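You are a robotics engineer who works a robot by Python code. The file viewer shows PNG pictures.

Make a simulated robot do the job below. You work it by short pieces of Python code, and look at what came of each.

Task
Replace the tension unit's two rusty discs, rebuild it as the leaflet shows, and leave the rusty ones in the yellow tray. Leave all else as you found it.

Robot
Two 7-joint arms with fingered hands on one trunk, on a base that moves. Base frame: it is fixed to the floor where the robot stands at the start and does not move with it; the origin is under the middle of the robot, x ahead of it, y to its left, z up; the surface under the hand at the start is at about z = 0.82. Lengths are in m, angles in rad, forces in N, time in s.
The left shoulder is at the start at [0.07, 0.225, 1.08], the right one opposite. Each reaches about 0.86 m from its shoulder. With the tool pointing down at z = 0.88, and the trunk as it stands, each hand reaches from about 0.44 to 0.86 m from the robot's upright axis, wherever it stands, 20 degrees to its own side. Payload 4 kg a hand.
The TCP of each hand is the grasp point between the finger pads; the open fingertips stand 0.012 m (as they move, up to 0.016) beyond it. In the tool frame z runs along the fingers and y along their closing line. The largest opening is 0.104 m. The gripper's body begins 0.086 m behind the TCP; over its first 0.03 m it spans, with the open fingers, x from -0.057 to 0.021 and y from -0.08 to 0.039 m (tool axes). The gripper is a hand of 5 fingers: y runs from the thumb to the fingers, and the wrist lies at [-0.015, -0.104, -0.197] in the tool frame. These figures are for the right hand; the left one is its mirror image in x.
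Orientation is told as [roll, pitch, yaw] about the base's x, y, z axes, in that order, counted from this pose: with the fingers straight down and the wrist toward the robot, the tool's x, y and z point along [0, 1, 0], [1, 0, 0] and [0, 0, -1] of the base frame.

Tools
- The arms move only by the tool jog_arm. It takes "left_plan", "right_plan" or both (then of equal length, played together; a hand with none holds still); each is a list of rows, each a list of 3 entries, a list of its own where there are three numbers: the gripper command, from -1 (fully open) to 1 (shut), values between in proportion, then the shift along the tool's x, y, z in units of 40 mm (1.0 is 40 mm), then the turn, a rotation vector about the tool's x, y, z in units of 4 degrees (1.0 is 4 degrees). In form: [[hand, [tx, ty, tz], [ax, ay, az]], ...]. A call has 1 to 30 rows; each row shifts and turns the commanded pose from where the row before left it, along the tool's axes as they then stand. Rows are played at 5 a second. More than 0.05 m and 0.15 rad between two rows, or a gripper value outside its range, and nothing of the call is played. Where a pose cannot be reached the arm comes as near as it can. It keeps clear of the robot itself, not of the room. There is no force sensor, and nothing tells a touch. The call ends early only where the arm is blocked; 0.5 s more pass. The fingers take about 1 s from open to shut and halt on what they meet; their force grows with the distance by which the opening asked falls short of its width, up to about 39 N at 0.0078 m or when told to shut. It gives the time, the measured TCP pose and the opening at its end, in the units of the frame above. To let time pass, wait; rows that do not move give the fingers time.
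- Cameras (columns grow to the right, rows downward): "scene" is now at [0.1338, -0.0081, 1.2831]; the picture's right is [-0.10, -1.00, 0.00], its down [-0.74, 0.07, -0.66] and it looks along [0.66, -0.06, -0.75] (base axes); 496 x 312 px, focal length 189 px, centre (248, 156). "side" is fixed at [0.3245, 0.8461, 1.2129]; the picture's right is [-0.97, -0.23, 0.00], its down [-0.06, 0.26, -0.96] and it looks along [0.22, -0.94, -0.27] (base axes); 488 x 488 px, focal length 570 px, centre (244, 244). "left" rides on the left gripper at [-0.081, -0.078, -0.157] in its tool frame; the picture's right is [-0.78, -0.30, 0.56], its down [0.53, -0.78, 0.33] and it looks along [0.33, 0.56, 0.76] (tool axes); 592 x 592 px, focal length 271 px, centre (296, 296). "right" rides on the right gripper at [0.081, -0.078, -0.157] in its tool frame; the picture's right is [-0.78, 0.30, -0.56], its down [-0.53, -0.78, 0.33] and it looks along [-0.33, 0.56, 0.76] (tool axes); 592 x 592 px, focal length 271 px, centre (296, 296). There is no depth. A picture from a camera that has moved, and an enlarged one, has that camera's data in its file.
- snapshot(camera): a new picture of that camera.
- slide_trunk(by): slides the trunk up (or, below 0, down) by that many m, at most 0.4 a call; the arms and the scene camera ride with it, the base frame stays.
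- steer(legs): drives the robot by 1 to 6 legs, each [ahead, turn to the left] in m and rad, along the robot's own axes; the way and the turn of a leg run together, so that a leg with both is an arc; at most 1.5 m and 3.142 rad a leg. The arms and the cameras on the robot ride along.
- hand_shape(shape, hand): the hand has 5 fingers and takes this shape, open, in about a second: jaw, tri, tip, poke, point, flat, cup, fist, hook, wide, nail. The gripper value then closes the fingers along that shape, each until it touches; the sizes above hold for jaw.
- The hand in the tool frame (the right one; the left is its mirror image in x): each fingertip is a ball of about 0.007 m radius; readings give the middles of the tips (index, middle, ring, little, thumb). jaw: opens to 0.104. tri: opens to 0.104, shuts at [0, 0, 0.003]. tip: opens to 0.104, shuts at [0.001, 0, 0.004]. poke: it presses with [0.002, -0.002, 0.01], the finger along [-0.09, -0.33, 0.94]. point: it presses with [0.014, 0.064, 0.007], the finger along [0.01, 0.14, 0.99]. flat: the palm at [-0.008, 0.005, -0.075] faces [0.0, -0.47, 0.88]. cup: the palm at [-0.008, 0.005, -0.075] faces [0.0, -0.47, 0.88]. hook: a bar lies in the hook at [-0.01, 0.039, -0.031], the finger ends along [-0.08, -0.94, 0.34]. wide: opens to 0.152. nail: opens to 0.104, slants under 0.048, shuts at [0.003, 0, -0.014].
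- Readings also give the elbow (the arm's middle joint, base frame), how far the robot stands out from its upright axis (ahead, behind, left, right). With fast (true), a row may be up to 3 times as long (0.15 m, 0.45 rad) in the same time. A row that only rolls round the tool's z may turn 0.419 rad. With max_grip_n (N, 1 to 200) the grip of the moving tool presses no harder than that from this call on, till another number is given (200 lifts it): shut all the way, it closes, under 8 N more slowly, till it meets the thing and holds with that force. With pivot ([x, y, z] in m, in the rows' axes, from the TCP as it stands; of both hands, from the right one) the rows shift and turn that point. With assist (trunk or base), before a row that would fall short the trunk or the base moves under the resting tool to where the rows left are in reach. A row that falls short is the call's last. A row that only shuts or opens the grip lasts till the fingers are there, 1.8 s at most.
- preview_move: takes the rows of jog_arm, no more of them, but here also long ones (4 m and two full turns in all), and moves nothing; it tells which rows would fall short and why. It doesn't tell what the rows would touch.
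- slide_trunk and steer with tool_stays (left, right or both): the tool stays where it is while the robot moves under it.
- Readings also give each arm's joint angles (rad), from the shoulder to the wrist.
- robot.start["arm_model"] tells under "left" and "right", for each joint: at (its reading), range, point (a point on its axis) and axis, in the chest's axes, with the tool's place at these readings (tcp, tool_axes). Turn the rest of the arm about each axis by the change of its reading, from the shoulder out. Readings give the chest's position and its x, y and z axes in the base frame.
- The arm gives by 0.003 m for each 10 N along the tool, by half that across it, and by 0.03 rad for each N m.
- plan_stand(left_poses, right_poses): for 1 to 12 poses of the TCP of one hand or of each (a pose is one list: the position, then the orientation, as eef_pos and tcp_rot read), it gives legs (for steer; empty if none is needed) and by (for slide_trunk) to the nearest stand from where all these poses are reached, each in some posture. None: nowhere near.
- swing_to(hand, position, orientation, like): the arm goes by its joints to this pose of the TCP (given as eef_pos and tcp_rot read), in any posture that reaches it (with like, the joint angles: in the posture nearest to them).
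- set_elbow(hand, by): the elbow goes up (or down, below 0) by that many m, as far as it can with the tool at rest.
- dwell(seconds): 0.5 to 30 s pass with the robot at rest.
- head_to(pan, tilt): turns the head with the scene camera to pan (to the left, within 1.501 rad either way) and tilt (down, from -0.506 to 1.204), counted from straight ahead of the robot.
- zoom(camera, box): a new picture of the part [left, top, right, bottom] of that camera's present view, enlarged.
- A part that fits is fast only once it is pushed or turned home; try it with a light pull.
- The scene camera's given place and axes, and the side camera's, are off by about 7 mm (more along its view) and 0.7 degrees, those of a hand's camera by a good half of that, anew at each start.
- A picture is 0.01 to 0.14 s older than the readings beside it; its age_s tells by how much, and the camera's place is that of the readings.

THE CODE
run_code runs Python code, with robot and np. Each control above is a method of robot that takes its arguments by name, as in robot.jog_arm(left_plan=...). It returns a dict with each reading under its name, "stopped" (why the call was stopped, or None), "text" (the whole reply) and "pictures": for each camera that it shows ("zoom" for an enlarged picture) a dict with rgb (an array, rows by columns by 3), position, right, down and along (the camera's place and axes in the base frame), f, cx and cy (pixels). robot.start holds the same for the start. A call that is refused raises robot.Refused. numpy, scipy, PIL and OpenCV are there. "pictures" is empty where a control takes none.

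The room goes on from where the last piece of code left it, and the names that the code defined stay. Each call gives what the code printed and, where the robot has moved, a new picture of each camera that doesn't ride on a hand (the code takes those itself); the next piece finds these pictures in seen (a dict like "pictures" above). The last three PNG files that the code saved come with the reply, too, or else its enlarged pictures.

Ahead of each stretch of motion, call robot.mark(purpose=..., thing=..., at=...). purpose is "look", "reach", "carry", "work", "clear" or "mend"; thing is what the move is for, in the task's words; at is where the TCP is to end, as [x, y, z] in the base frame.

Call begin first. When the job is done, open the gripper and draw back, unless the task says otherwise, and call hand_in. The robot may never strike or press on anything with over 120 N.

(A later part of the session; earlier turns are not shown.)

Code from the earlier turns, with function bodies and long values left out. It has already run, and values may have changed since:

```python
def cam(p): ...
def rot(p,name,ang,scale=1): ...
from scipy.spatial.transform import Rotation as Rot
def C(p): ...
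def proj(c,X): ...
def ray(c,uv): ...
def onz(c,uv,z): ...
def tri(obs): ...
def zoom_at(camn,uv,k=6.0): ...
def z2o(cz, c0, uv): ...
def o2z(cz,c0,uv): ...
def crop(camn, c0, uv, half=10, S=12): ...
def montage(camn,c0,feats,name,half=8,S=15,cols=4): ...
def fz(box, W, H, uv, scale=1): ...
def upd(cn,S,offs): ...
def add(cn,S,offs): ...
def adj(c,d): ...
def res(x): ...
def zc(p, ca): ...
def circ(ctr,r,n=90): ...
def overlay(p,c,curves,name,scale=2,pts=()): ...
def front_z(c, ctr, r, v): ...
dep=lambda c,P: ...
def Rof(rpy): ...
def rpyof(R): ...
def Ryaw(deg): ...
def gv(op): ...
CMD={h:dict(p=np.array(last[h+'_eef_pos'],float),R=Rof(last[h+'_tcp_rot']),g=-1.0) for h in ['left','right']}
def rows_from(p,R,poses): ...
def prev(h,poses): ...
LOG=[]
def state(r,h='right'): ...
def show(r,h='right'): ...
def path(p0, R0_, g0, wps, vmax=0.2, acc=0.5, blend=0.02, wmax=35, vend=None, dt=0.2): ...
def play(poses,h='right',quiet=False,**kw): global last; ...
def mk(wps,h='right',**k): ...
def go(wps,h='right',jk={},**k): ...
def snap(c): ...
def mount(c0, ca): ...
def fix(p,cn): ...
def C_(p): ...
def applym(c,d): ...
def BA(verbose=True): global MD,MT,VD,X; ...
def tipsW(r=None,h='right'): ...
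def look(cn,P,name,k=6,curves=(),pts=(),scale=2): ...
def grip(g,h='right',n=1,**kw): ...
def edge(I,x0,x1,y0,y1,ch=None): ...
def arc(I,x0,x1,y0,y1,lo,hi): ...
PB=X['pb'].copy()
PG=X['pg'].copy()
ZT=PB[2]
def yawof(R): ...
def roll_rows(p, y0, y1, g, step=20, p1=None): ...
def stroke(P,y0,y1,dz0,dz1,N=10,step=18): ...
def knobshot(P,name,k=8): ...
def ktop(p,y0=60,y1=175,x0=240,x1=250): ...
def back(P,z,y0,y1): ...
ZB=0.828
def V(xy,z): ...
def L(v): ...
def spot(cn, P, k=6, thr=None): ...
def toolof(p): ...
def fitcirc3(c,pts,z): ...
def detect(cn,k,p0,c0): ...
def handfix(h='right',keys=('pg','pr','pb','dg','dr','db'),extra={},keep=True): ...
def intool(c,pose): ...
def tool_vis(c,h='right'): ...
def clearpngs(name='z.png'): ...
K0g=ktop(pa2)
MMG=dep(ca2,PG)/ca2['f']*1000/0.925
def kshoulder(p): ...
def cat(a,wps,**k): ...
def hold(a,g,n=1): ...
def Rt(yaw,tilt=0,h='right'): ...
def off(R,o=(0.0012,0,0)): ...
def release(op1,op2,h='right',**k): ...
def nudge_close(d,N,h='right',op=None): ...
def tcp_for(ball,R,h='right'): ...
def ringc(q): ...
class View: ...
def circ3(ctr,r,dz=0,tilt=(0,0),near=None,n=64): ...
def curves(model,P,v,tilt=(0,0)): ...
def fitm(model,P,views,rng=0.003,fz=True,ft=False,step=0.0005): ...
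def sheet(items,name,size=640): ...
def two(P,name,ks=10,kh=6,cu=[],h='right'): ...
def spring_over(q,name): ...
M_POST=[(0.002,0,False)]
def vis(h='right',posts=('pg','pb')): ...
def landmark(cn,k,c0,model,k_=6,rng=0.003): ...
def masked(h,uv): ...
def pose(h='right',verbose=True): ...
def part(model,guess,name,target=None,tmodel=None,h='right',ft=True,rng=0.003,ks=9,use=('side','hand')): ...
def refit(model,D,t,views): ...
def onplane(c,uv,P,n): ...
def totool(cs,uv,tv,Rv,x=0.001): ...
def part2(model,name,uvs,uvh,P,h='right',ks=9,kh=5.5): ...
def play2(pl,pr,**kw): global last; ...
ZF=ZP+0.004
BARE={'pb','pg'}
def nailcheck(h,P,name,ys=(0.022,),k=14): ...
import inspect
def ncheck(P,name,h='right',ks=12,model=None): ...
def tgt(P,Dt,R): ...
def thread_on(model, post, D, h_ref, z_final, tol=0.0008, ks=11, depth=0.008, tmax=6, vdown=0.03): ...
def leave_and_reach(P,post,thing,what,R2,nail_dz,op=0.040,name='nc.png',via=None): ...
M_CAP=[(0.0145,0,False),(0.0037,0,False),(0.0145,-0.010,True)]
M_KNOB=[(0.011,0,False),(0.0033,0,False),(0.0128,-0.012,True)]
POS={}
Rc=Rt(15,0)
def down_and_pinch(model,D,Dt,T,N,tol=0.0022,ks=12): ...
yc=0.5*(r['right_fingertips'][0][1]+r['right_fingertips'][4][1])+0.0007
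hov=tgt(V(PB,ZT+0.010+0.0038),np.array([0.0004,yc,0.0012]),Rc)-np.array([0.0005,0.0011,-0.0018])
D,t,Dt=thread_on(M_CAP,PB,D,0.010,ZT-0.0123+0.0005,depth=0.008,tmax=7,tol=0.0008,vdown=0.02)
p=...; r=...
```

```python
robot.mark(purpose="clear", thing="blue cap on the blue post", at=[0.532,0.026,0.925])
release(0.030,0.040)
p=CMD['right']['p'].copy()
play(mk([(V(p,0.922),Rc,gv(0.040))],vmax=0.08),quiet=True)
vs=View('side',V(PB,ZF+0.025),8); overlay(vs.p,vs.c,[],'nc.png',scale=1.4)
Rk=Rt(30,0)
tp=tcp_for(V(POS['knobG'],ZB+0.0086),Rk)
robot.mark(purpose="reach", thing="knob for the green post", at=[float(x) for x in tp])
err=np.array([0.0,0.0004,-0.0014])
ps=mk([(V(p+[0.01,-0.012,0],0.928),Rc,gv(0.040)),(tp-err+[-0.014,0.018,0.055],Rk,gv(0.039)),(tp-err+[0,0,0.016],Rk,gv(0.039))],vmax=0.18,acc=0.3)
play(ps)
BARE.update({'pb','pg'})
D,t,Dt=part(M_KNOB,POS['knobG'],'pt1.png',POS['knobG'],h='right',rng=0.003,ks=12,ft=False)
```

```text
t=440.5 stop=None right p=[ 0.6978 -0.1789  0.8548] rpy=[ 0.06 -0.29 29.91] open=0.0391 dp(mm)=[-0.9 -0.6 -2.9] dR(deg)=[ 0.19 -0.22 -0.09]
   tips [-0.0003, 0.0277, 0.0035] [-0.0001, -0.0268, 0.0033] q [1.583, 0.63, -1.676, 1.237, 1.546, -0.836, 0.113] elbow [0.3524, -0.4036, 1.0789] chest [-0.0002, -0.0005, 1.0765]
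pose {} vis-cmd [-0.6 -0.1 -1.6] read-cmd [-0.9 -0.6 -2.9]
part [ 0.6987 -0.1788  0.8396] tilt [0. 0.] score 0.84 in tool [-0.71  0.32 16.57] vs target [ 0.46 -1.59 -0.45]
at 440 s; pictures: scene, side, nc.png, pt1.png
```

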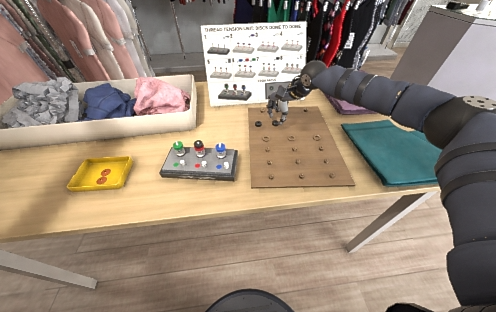

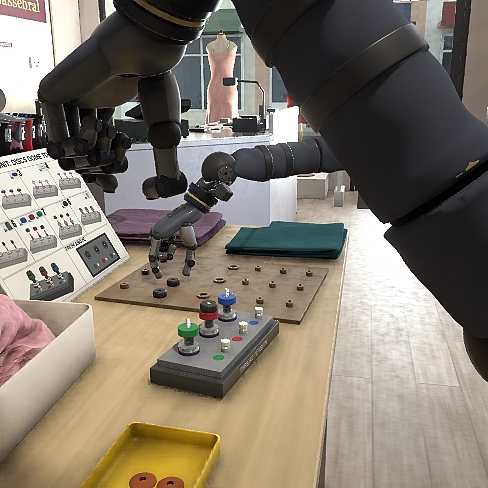

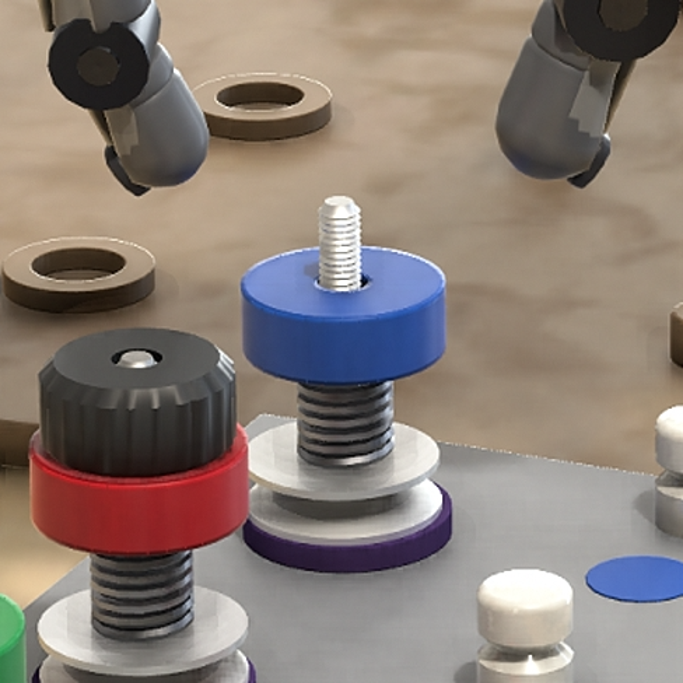

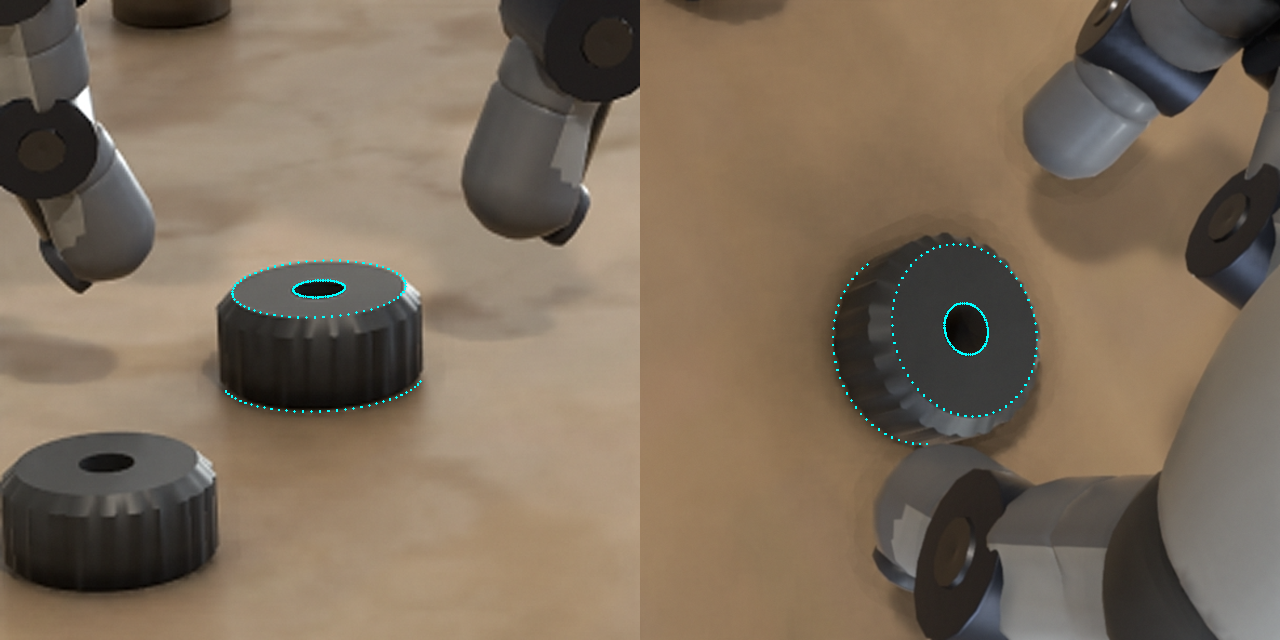

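```python
KNT=np.array([0.0004,-0.0005,0.0007])
mv=Rk@(Dt-KNT); p=CMD['right']['p'].copy()
go([(p+mv*[1,1,0.3],Rk,None),(p+mv,Rk,None)],vmax=0.03)
D,t,Dt=part(M_KNOB,D,'pt0.png',D,h='right',rng=0.0012,ks=12,ft=False)
print(Rk@(Dt-KNT)*1000)
```

```text
t=441.6 stop=None right p=[ 0.6987 -0.1791  0.8401] rpy=[ 0.06 -0.29 29.91] open=0.0391 dp(mm)=[-1.2 -0.2 -1.7] dR(deg)=[ 0.19 -0.22 -0.09]
   tips [-0.0003, 0.0277, 0.0035] [-0.0001, -0.0268, 0.0033] q [1.569, 0.623, -1.705, 1.222, 1.555, -0.796, 0.106] elbow [0.349, -0.4011, 1.0784] chest [0.0004, -0.0004, 1.0788]
pose {} vis-cmd [-0.5  0.3 -1.7] read-cmd [-1.2 -0.2 -1.7]
part [ 0.6981 -0.1778  0.8398] tilt [0. 0.] score 0.8 in tool [ 1.38 -0.76  0.32] vs target [-0.64  1.02  0.23]
[-0.71173564  0.71889768  0.37529149]
at 442 s; pictures: scene, side, pt0.png
```

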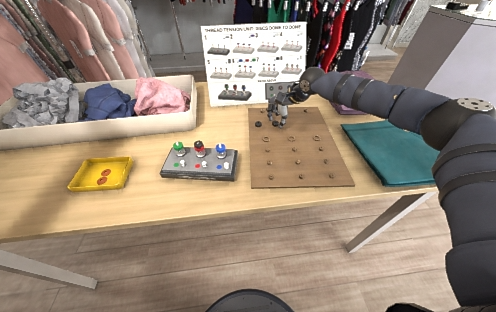

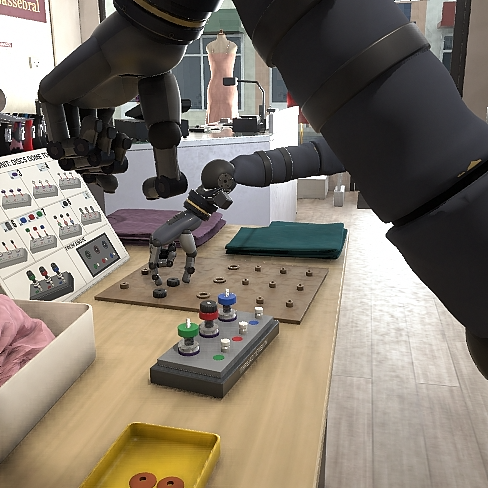

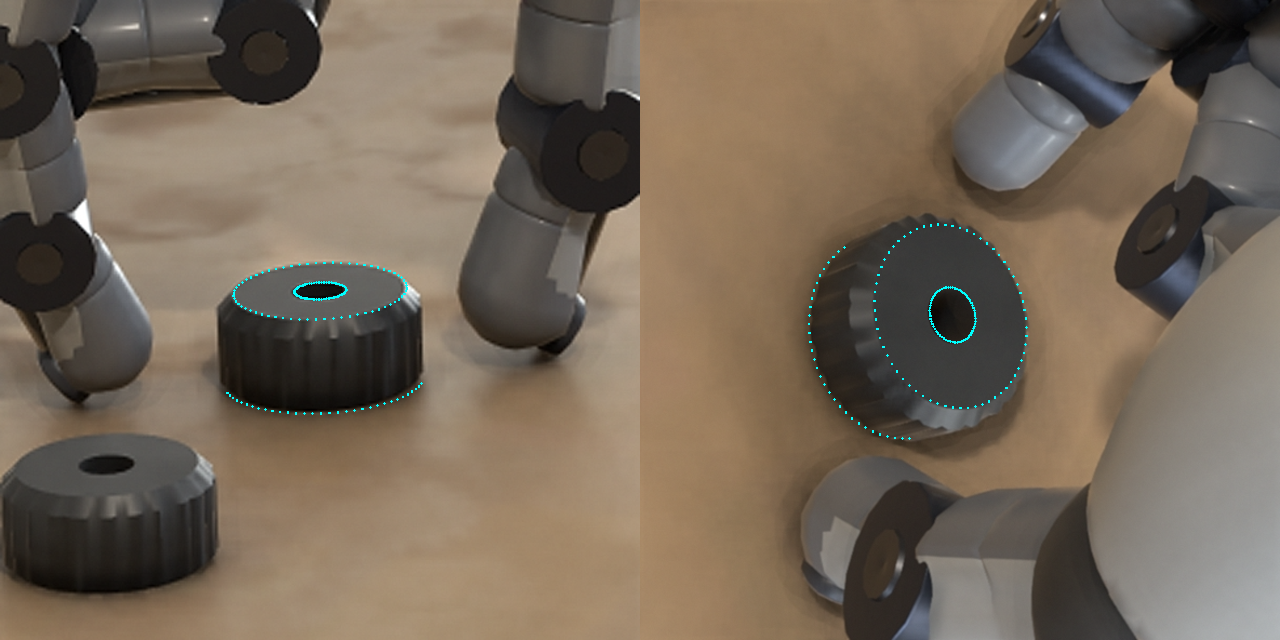

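```python
nudge_close([-0.0006,0.0006,0.0005],8,'right')
D,t,Dt=part(M_KNOB,D,'pt.png',D,h='right',rng=0.0018,ks=12,ft=True)
# preview the carry and the range of roll at the green post
p=CMD['right']['p'].copy()
hov=tgt(V(PG,ZT+0.012+0.0035),Dt,Rk)-np.array([0.0,0.0012,-0.002])
ps=mk([(p+[0.0,0.0,0.04],Rk,1.0),(np.array([0.63,-0.03,0.935]),Rk,1.0),(np.array([0.585,0.08,0.945]),Rk,1.0),(V(hov[:2]+[0.003,-0.008],0.943),Rk,1.0),(hov+[0,0,0.008],Rk,1.0),(hov,Rk,1.0)],vmax=0.3,acc=1)
ps2=ps+[(V(PG,0.909),Ryaw(y),1.0) for y in np.arange(25,-81,-8)]
print(len(ps),len(ps2),np.arange(25,-81,-8)); print(prev('right',ps2))
```

```text
t=443.3 stop=None right p=[ 0.6983 -0.1798  0.841 ] rpy=[ 0.06 -0.29 29.91] open=0.0194 dp(mm)=[-1.  -1.5 -1.3] dR(deg)=[ 0.19 -0.22 -0.09]
   tips [0.0007, 0.0151, 0.0038] [0.0002, -0.0192, 0.0019] q [1.571, 0.621, -1.705, 1.223, 1.552, -0.798, 0.11] elbow [0.349, -0.4011, 1.0784] chest [0.0004, -0.0005, 1.0788]
pose {} vis-cmd [ 0.2 -0.8 -1.5] read-cmd [-1.  -1.5 -1.3]
part [ 0.699  -0.1792  0.8395] tilt [-0. -1.] score 0.81 in tool [ 0.23 -0.52  1.3 ] vs target [ 0.91 -1.35 -0.25]
9 23 [ 25  17   9   1  -7 -15 -23 -31 -39 -47 -55 -63 -71 -79]
right hand would fall short: row 19, 20, 21, 22, 23 (row 19: the arm would meet the robot's body; short by 0.001 m and 0.14 rad; no clear posture reaches the last pose from here; it does with the tool turned by [0.436, -0.297, 0.0] rad about the base axes; with assist the robot looks for a place from which the rows are in reach)
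right fingertips at the last pose, as now bent (base frame): [[0.56, 0.14, 0.903], [0.548, 0.156, 0.959], [0.53, 0.157, 0.967], [0.519, 0.156, 0.973], [0.553, 0.173, 0.904]]
at 443 s; pictures: scene, side, pt.png
```

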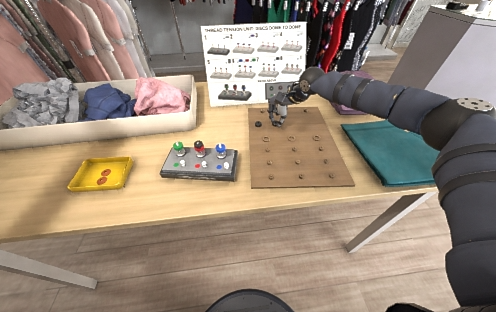

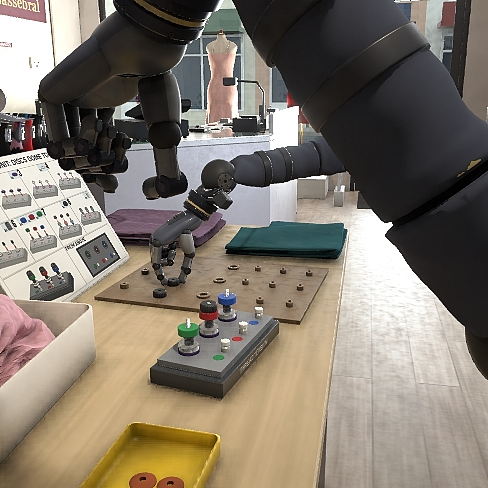

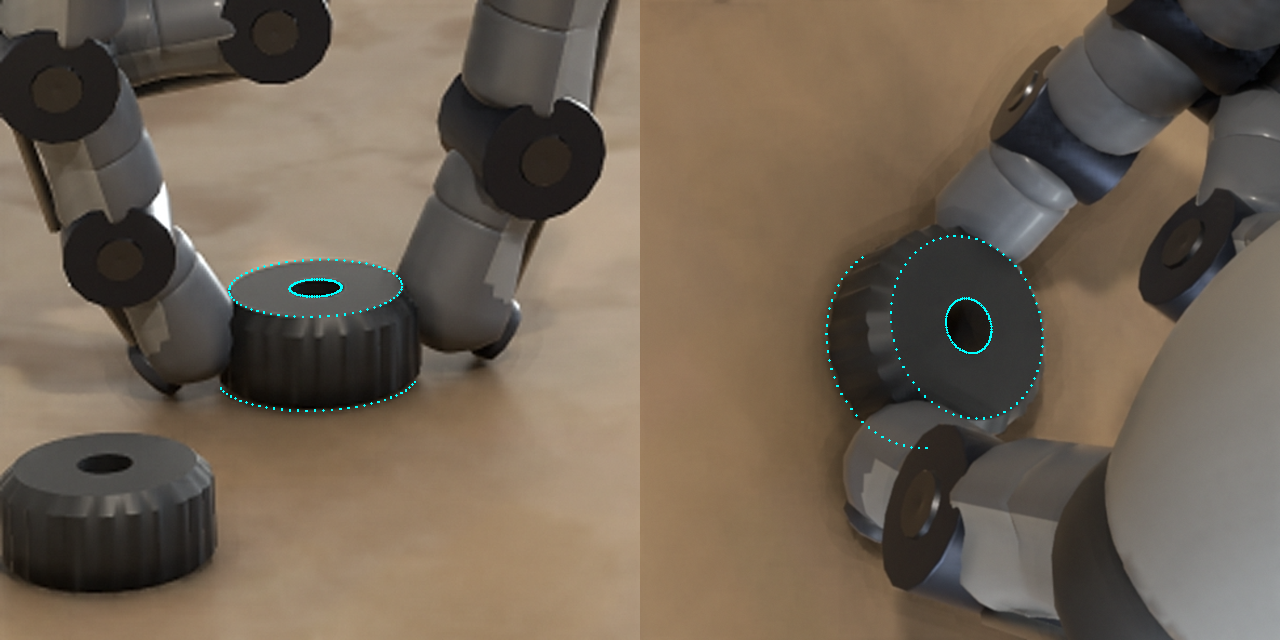

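```python
robot.mark(purpose="carry", thing="knob onto the green post", at=[0.5556,0.1535,0.911])
Rk2=Rt(40,0)
p=CMD['right']['p'].copy()
r=play(mk([(p+[0.0,0.0,0.008],Rk,1.0)],vmax=0.03),quiet=True); print(r['right_opening'],r['right_fingertips'][0],r['right_fingertips'][4])
hov=tgt(V(PG,ZT+0.012+0.0035),np.array([0.0005,-0.0006,0.0008]),Rk2)-np.array([0.0002,0.0012,-0.0022])
if r['right_opening']>0.015:
    ps=mk([(p+[0.0,0.0,0.04],Rk,1.0),(np.array([0.635,-0.03,0.935]),Rk2,1.0),(np.array([0.588,0.08,0.946]),Rk2,1.0),(V(hov[:2]+[0.003,-0.008],0.944),Rk2,1.0),(hov+[0,0,0.008],Rk2,1.0),(hov,Rk2,1.0)],vmax=0.17,acc=0.3)
    play(ps)
    BARE.discard('pg'); BARE.add('pb')
    D,t,Dt=part(M_KNOB,V(PG,ZT+0.0155),'pt.png',V(PG,ZT),tmodel=M_POST,h='right',rng=0.003,ks=11)
```

```text
0.0192 [0.0007, 0.0151, 0.0038] [0.0002, -0.0192, 0.0019]
t=447.7 stop=None right p=[0.5572 0.1537 0.9215] rpy=[ 0.11 -0.11 39.82] open=0.0195 dp(mm)=[ 1.   0.6 -3.2] dR(deg)=[ 0.16 -0.01 -0.18]
   tips [0.0007, 0.0151, 0.0038] [0.0014, -0.019, 0.0042] q [1.768, 0.049, -1.707, 1.403, 1.342, -0.983, 0.792] elbow [0.3952, -0.2215, 1.1423] chest [0.0002, 0.0004, 1.079]
pose {'dg': 0.09, 'dr': 0.07, 'db': 0.12, 'pr': 0.31, 'f0': 0.13, 'pb': 0.07} vis-cmd [ 1.4  1.3 -3.2] read-cmd [ 1.   0.6 -3.2]
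part [0.5558 0.155  0.9215] tilt [ 0.5 -0.3] score 0.76 in tool [ 1.65 -0.91  0.03] vs target [ 0.2   0.74 15.28]
at 448 s; pictures: scene, side, pt.png
```

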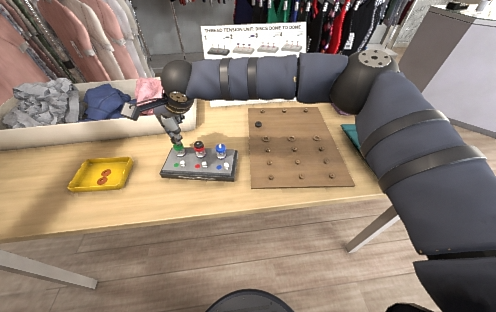

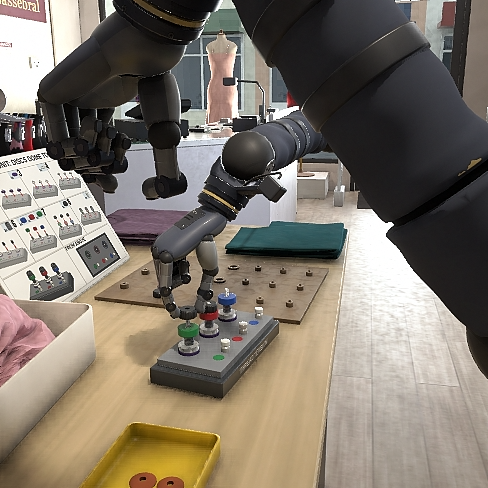

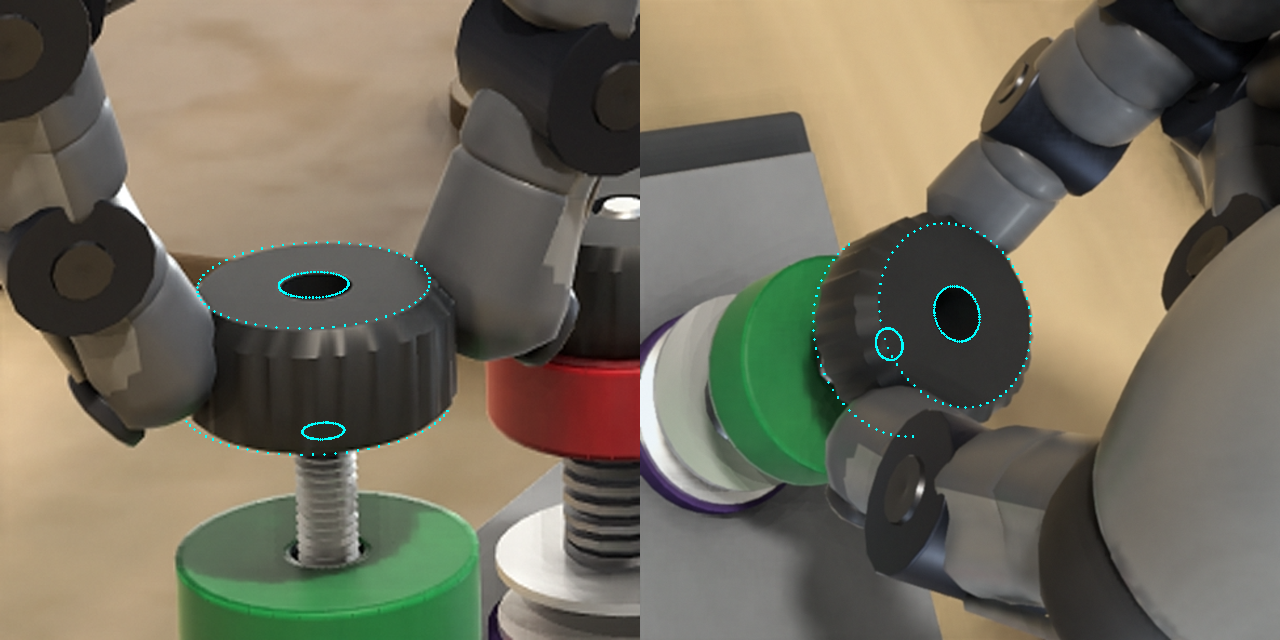

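```python
p=CMD['right']['p'].copy()
play([(p+[-0.0002,-0.0006,-0.0022],Rk2,1.0)],quiet=True)
D,t,Dt=part(M_KNOB,V(PG,ZT+0.013),'pt.png',V(PG,ZT),tmodel=M_POST,h='right',rng=0.0018,ks=11)
```

```text
pose {'dg': 0.16, 'dr': 0.12, 'db': 0.06, 'pr': 0.34, 'f0': 0.07, 'pb': 0.05} vis-cmd [ 1.8  0.8 -3.3] read-cmd [ 1.  -0.1 -3.8]
part [0.5559 0.1539 0.9195] tilt [ 0.6 -0.5] score 0.76 in tool [ 1.75 -1.07 -0.23] vs target [ 0.29 -0.38 13.26]
at 448 s; pictures: scene, side, pt.png
```

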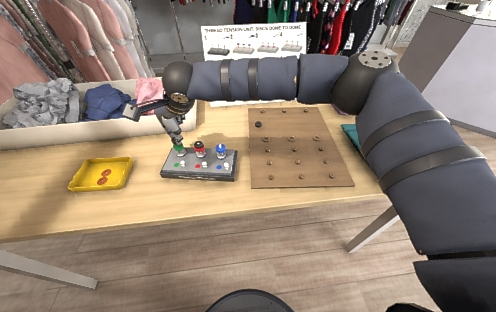

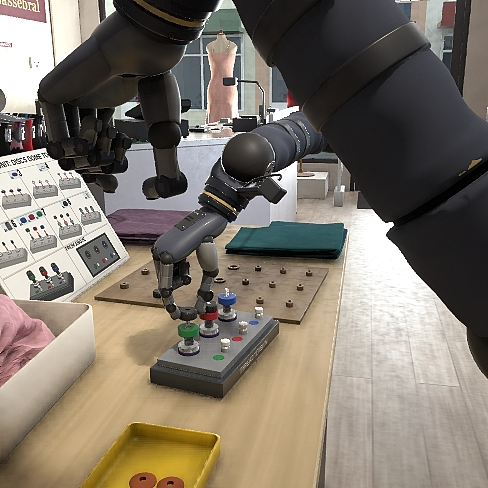

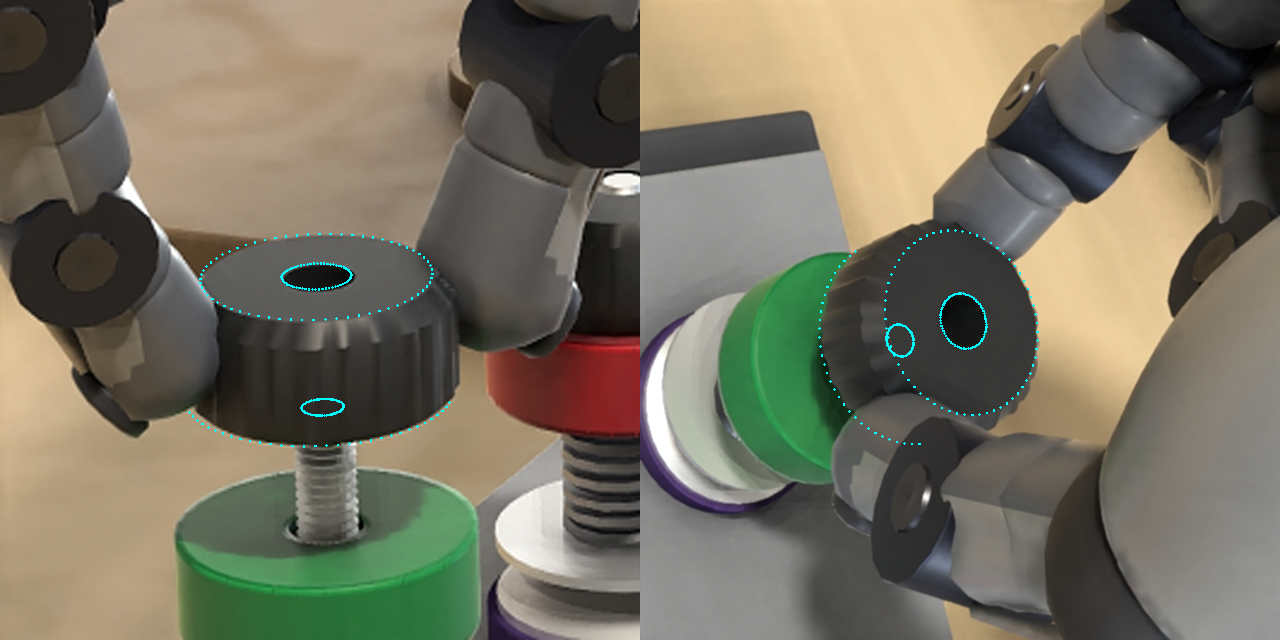

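```python
p=CMD['right']['p'].copy()
go([(p+[-0.00025,0.00025,-0.001],Rk2,1.0),(p+[-0.00025,0.00025,-0.0097],Rk2,1.0)],vmax=0.010)
D,t,Dt=part(M_KNOB,V(PG,ZT+0.004),'pt.png',V(PG,ZT),tmodel=M_POST,h='right',rng=0.0024,ks=11)
```

```text
t=450.0 stop=None right p=[0.5557 0.1519 0.9097] rpy=[ 0.06 -0.17 39.88] open=0.0192 dp(mm)=[-0.1 -0.8 -3.1] dR(deg)=[ 0.15 -0.1  -0.12]
   tips [0.0003, 0.0163, 0.0046] [0.0, -0.0191, 0.0028] q [1.751, 0.052, -1.717, 1.415, 1.316, -0.97, 0.81] elbow [0.3958, -0.2235, 1.1359] chest [0.0005, 0.0004, 1.079]
pose {'dg': 0.1, 'dr': 0.08, 'db': 0.1, 'pr': 0.3, 'pb': 0.05} vis-cmd [ 1.1  1.1 -3.2] read-cmd [-0.1 -0.8 -3.1]
part [0.5557 0.1543 0.91  ] tilt [ 0.5 -0.1] score 0.69 in tool [ 1.14 -0.55 -0.32] vs target [0.03 0.04 3.74]
at 450 s; pictures: scene, side, pt.png
```

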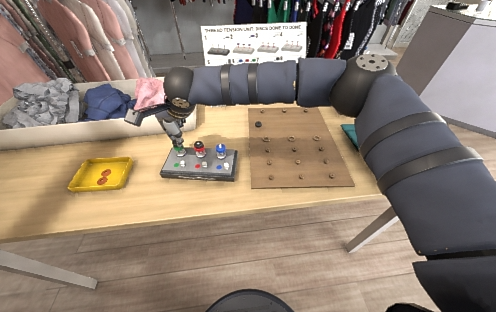

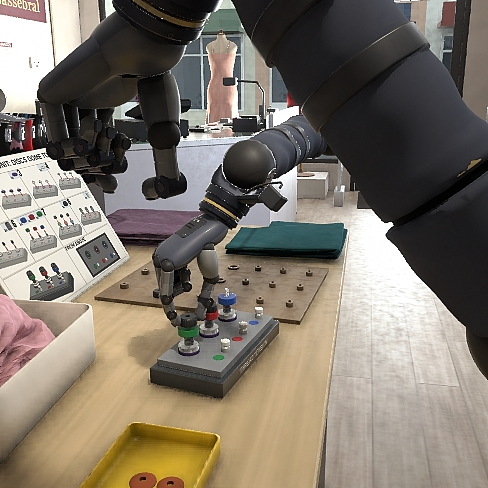

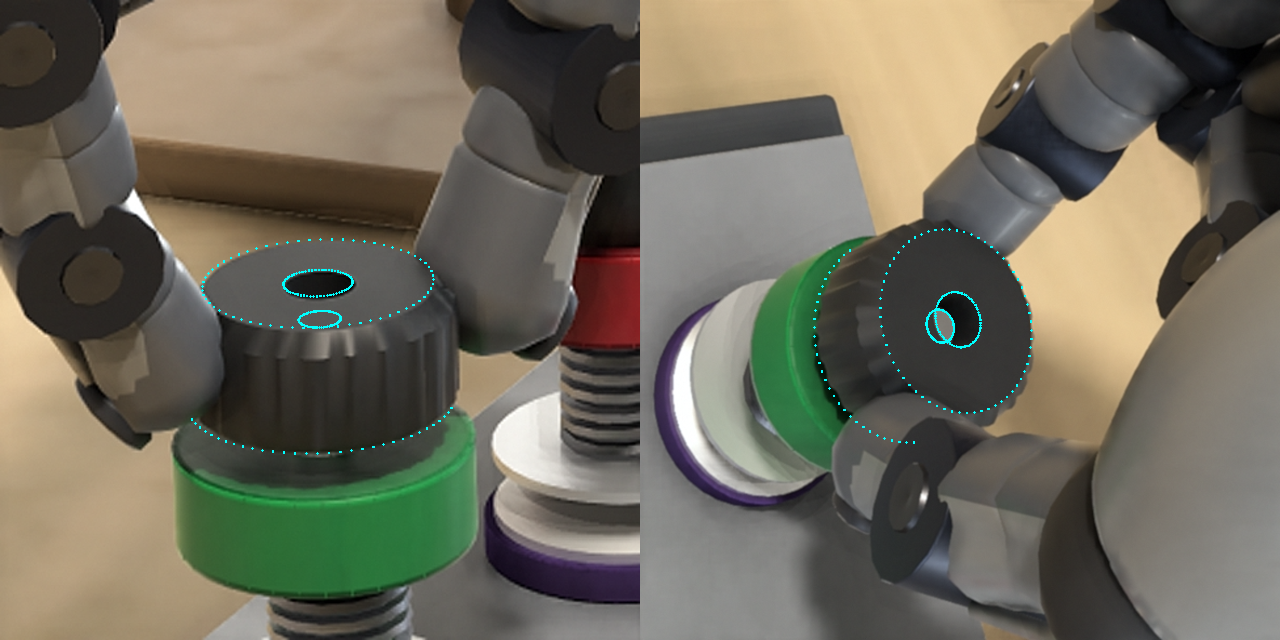

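```python
robot.mark(purpose="work", thing="screw the knob down on the green post", at=[0.5556,0.1543,0.905])
p=CMD['right']['p'].copy()
off=np.array([0.0011,-0.00055,0])
ys=40-np.cumsum([0,4,7,8.3,8.3,8.3,8.3,8.3,8.3,7.2,5,3.0]); print(ys[-1])
ps=[]
for i,y in enumerate(ys):
    u=(40-y)/76; e=(1-u)*np.array([0.0011,0.0011,0])+u*np.array([0.0002,0.0005,0])
    q=V(PG,p[2]-0.0012-0.0012*u)-Ryaw(y)@off-e
    ps.append((q,Ryaw(y),1.0))
play(ps)
pic,_=knobshot(PG,'ks.png')
try: print('knob rise mm',(K0g-ktop(pic))*MMG)
except Exception as e: print(e)
D,t,Dt=part(M_KNOB,V(PG,ZT+0.0035),'pt.png',V(PG,ZT),tmodel=M_POST,h='right',rng=0.0018,ks=11)
```

```text
-36.0
t=452.8 stop=None right p=[0.5559 0.152  0.9094] rpy=[ -0.06  -0.17 -36.21] open=0.0187 dp(mm)=[ 0.7 -0.5 -1. ] dR(deg)=[-0.15 -0.11 -0.21]
   tips [0.0003, 0.0163, 0.0046] [0.0013, -0.0181, 0.0032] q [1.665, -0.342, -1.621, 1.007, 1.084, -1.794, 1.913] elbow [0.3709, -0.0972, 1.1112] chest [-0.0007, -0.0005, 1.0835]
knob rise mm 3.7583164010240675
pose {'dg': 0.05, 'f0': 0.07} vis-cmd [-0.6  0.3 -1.2] read-cmd [ 0.7 -0.5 -1. ]
part [0.5557 0.1541 0.9097] tilt [0.2 0.4] score 0.68 in tool [ 1.59  0.15 -0.44] vs target [ 0.02 -0.18  3.45]
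at 453 s; pictures: scene, side, ks.png, pt.png
```

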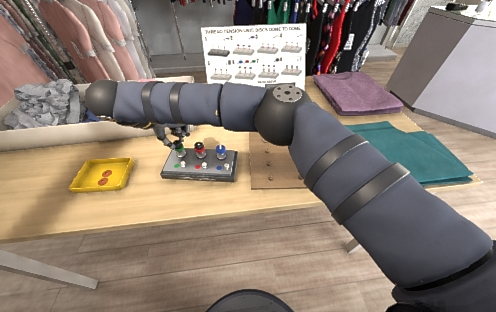

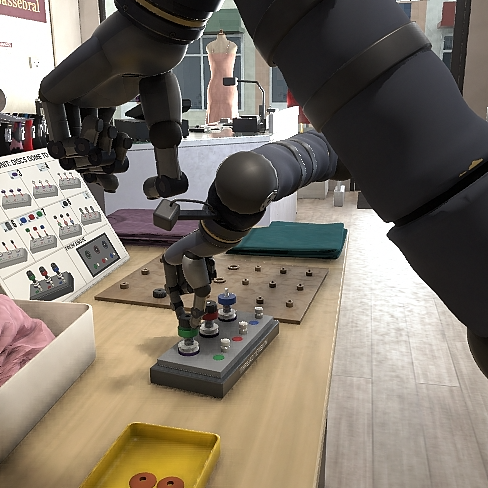

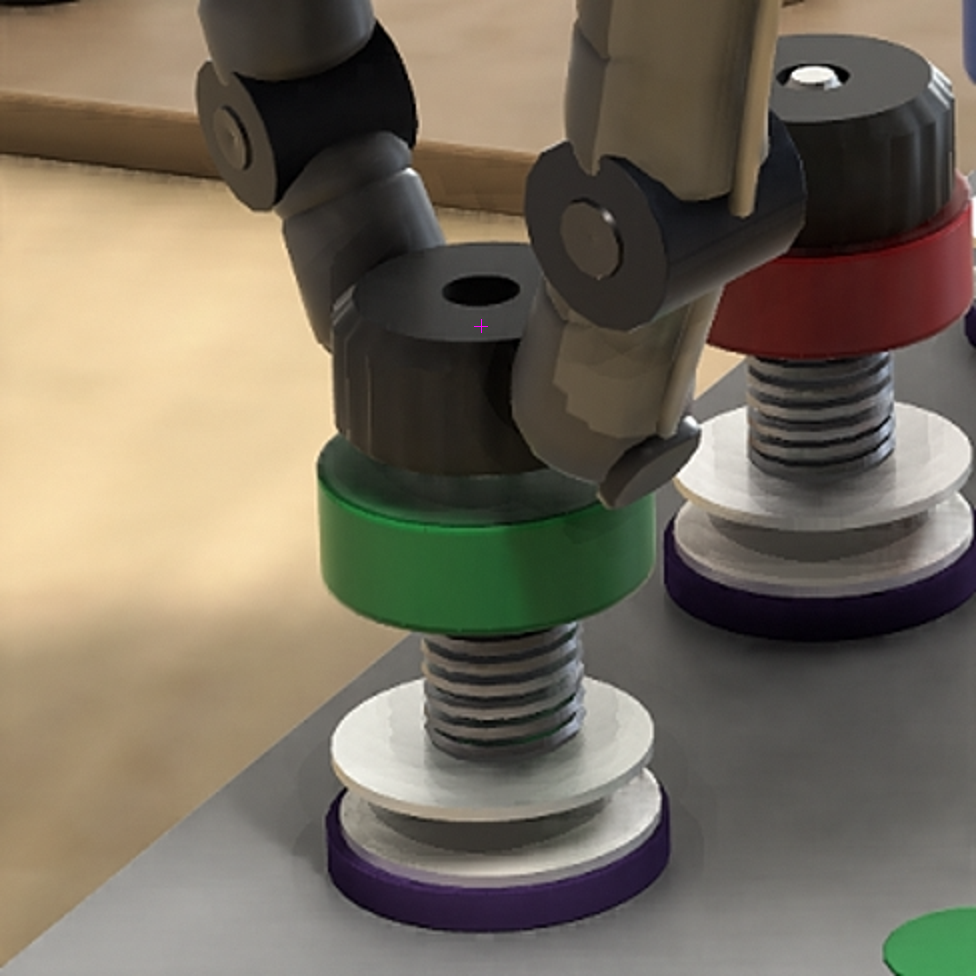

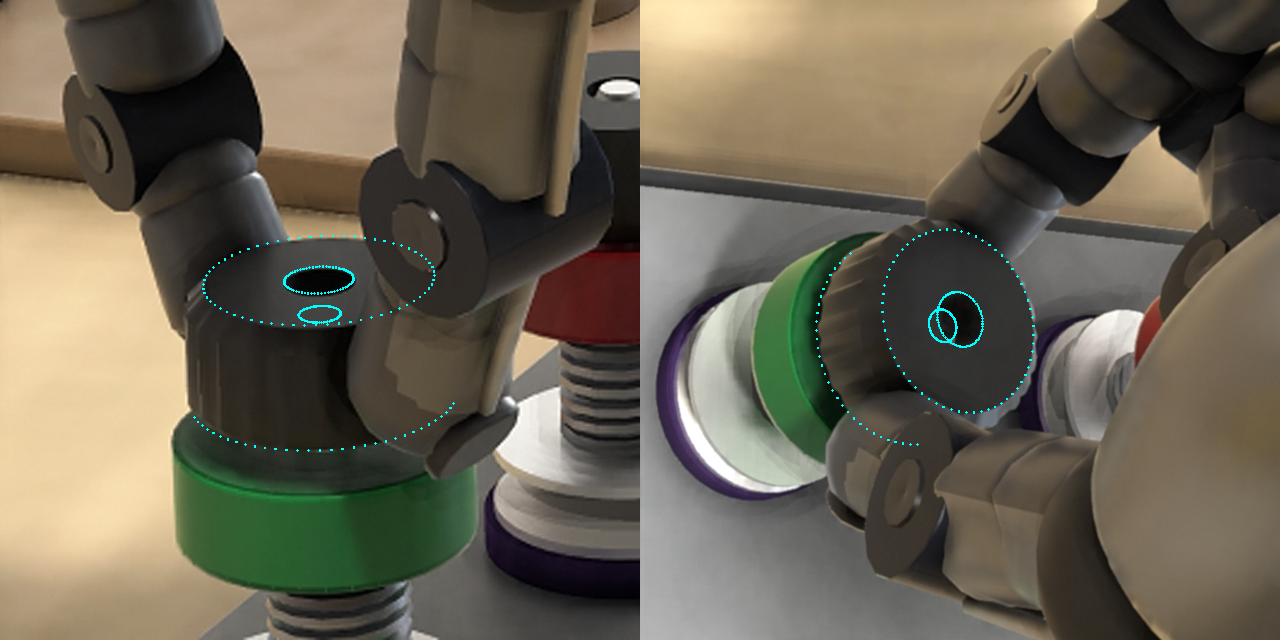

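```python
rise=0.00376
def screw(P,y_hi,y_lo,rise,K,MM,N=10,name='ks.png'):
    y_now=np.degrees(Rot.from_matrix(CMD['right']['R']@Ryaw(0).T).as_rotvec()[2])
    back(P,ZT+rise,y_now,y_hi)
    pit=(y_hi-y_lo)/360*0.001
    r=stroke(P,y_hi,y_lo,-0.0006,-0.0012-pit,N=N)
    pic,_=knobshot(P,name)
    try: rr=(K-ktop(pic))*MM/1000
    except Exception as e: rr=None
    print('   rise mm',None if rr is None else round(rr*1000,2))
    return rr,r
for i in range(2):
    rr,r=screw(PG,126,-36,rise,K0g,MMG,name=f'ks{i}.png')
    if rr is None or r['stopped'] or abs(rise-rr-0.00045)>0.0002: break
    rise=rr
```

```text
t=460.8 stop=None right p=[0.5561 0.153  0.9066] rpy=[  0.34  -0.17 -35.92] open=0.0216 dp(mm)=[ 0.5 -1.3 -1.7] dR(deg)=[ 0.18 -0.34  0.08]
   tips [-0.0006, 0.0167, 0.003] [-0.0017, -0.0177, 0.0024] q [1.669, -0.342, -1.628, 1.005, 1.089, -1.782, 1.915] elbow [0.3719, -0.0977, 1.1081] chest [-0.001, 0.0006, 1.0808]
   rise mm 3.4
t=468.6 stop=None right p=[0.559  0.1518 0.9077] rpy=[  0.29  -0.34 -36.15] open=0.0222 dp(mm)=[ 3.4 -2.5 -0.3] dR(deg)=[ 0.03 -0.45 -0.15]
   tips [0.001, 0.0153, 0.0039] [-0.0016, -0.0194, 0.0022] q [1.667, -0.346, -1.632, 0.998, 1.087, -1.782, 1.913] elbow [0.3688, -0.0951, 1.1106] chest [-0.0004, 0.0005, 1.0827]
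   rise mm 2.92
at 469 s; pictures: scene, side, ks0.png, ks1.png
```

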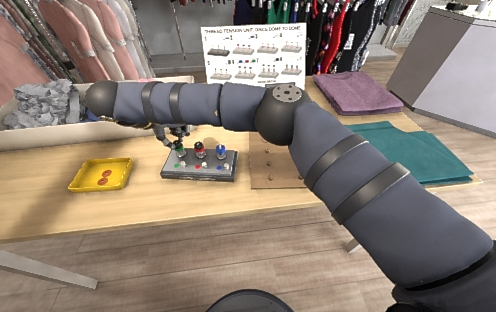

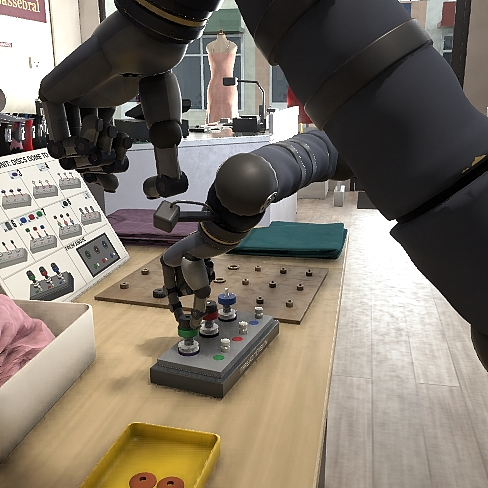

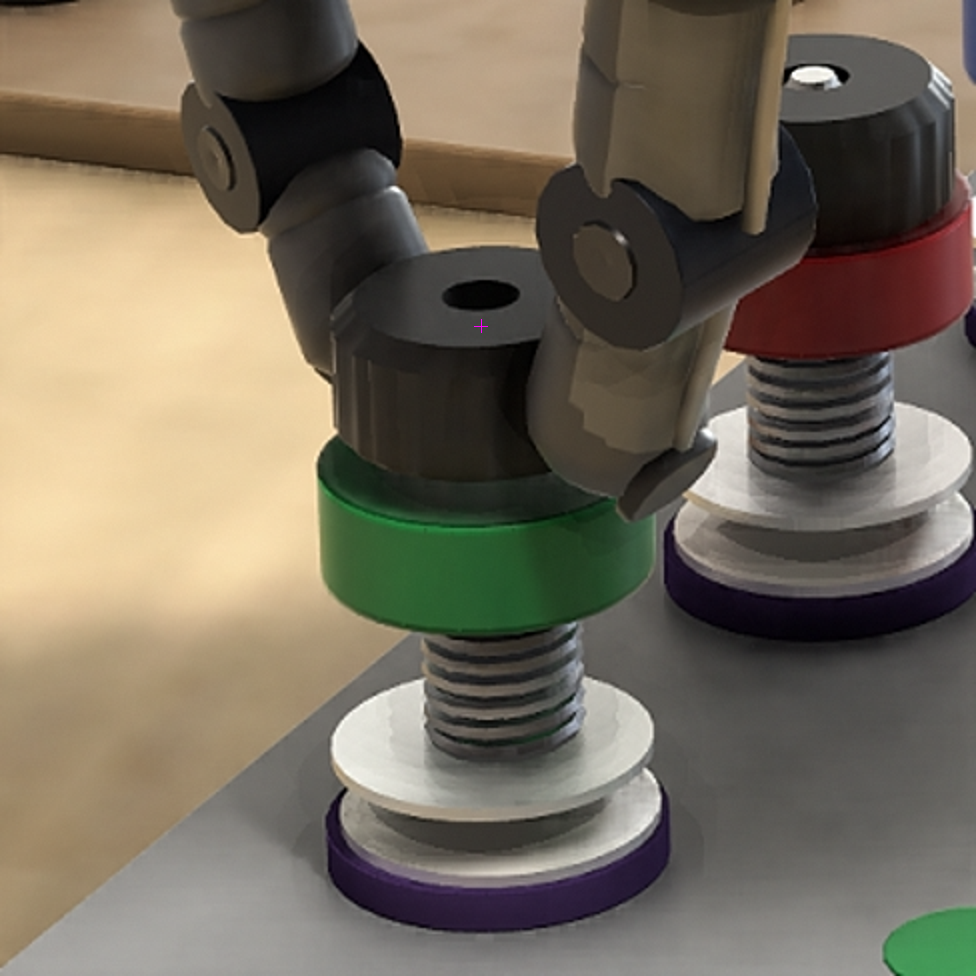

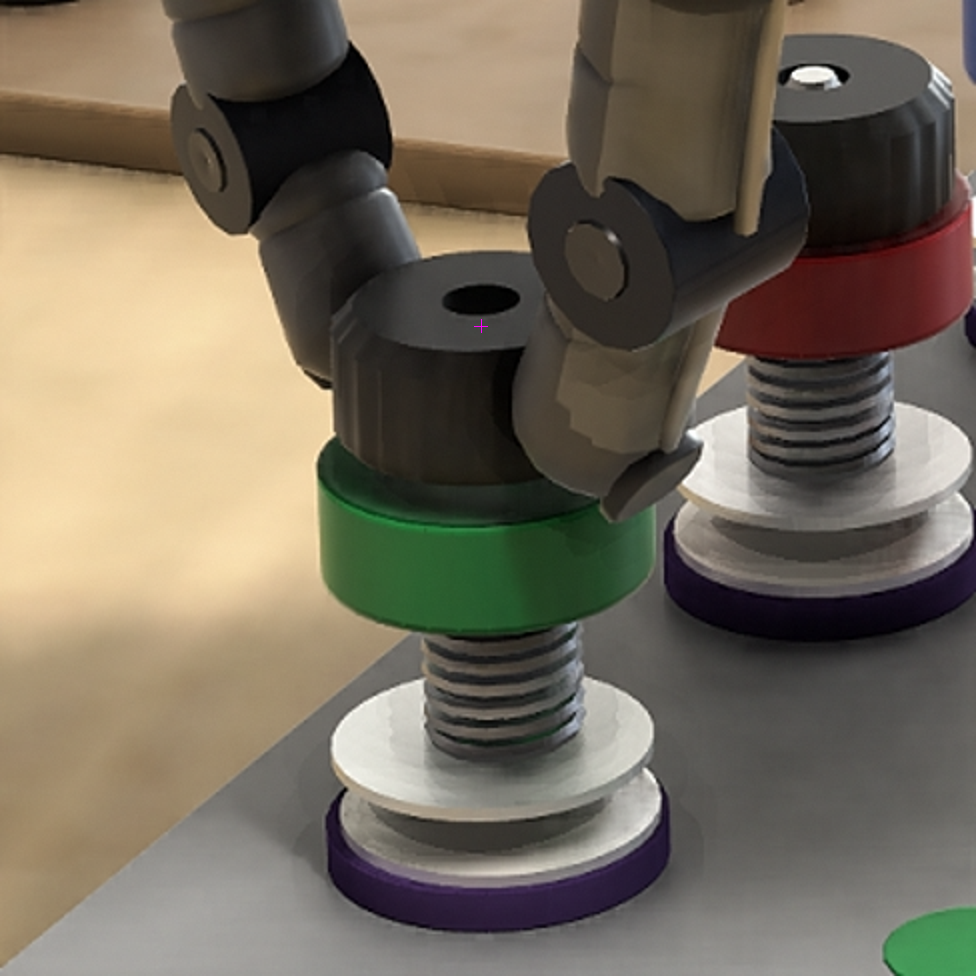

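```python
for i in range(6):
    rr,r=screw(PG,126,-36,rise,K0g,MMG,name='ks.png')
    if rr is None or r['stopped'] or abs(rise-rr-0.00045)>0.0002: print('check'); break
    rise=rr
    if rise<0.0005: break
```

```text
t=476.4 stop=None right p=[0.5558 0.1518 0.9061] rpy=[  0.17  -0.29 -36.1 ] open=0.0151 dp(mm)=[ 0.2 -2.5 -1.4] dR(deg)=[-0.03 -0.33 -0.1 ]
   tips [0.0, 0.0159, 0.0057] [0.0015, -0.0177, 0.0032] q [1.646, -0.34, -1.604, 1.005, 1.054, -1.801, 1.908] elbow [0.3752, -0.0969, 1.1057] chest [-0.0005, 0.0013, 1.0821]
   rise mm 2.46
t=484.4 stop=None right p=[0.5576 0.1526 0.9053] rpy=[  0.4   -0.52 -35.92] open=0.0173 dp(mm)=[ 2.  -1.7 -1.7] dR(deg)=[ 0.02 -0.65  0.08]
   tips [0.0001, 0.016, 0.004] [-0.0023, -0.0182, 0.0028] q [1.674, -0.342, -1.642, 1.009, 1.098, -1.773, 1.922] elbow [0.3711, -0.0948, 1.1085] chest [-0.0005, -0.0, 1.0821]
   rise mm 2.08
t=492.1 stop=None right p=[0.5563 0.1524 0.9056] rpy=[  0.17  -0.17 -36.27] open=0.0171 dp(mm)=[ 0.7 -1.9 -1.1] dR(deg)=[ 0.04 -0.24 -0.27]
   tips [-0.0001, 0.0157, 0.0043] [0.0007, -0.0187, 0.0035] q [1.653, -0.34, -1.609, 1.005, 1.065, -1.796, 1.911] elbow [0.3715, -0.0979, 1.1044] chest [0.0014, -0.0001, 1.0808]
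   rise mm 1.62
t=500.4 stop=None right p=[0.5561 0.1519 0.9047] rpy=[  0.17   0.06 -35.98] open=0.0204 dp(mm)=[ 0.5 -2.4 -1.5] dR(deg)=[ 0.17 -0.05  0.02]
   tips [-0.0004, 0.016, 0.0046] [0.0006, -0.0181, 0.004] q [1.665, -0.34, -1.628, 1.007, 1.091, -1.782, 1.915] elbow [0.3733, -0.0985, 1.1085] chest [-0.0007, -0.0009, 1.0795]
   rise mm 1.18
t=508.3 stop=None right p=[0.5568 0.1524 0.9057] rpy=[  0.52  -0.11 -36.15] open=0.018 dp(mm)=[ 1.2 -1.9 -0.1] dR(deg)=[ 0.35 -0.4  -0.15]
   tips [0.0008, 0.0159, 0.0047] [0.0007, -0.0187, 0.0029] q [1.655, -0.339, -1.606, 1.011, 1.061, -1.798, 1.913] elbow [0.3747, -0.0952, 1.1014] chest [0.0004, -0.0008, 1.0798]
   rise mm 0.72
t=516.5 stop=None right p=[0.5563 0.1531 0.9029] rpy=[  0.23  -0.29 -35.58] open=0.0223 dp(mm)=[ 0.7 -1.2 -2.4] dR(deg)=[ 0.02 -0.37  0.42]
   tips [0.0002, 0.0164, 0.0032] [-0.0001, -0.018, 0.002] q [1.665, -0.344, -1.621, 1.004, 1.08, -1.785, 1.906] elbow [0.373, -0.0981, 1.1066] chest [-0.0002, -0.0007, 1.076]
   rise mm 0.35
at 516 s; pictures: scene, side, ks.png
```

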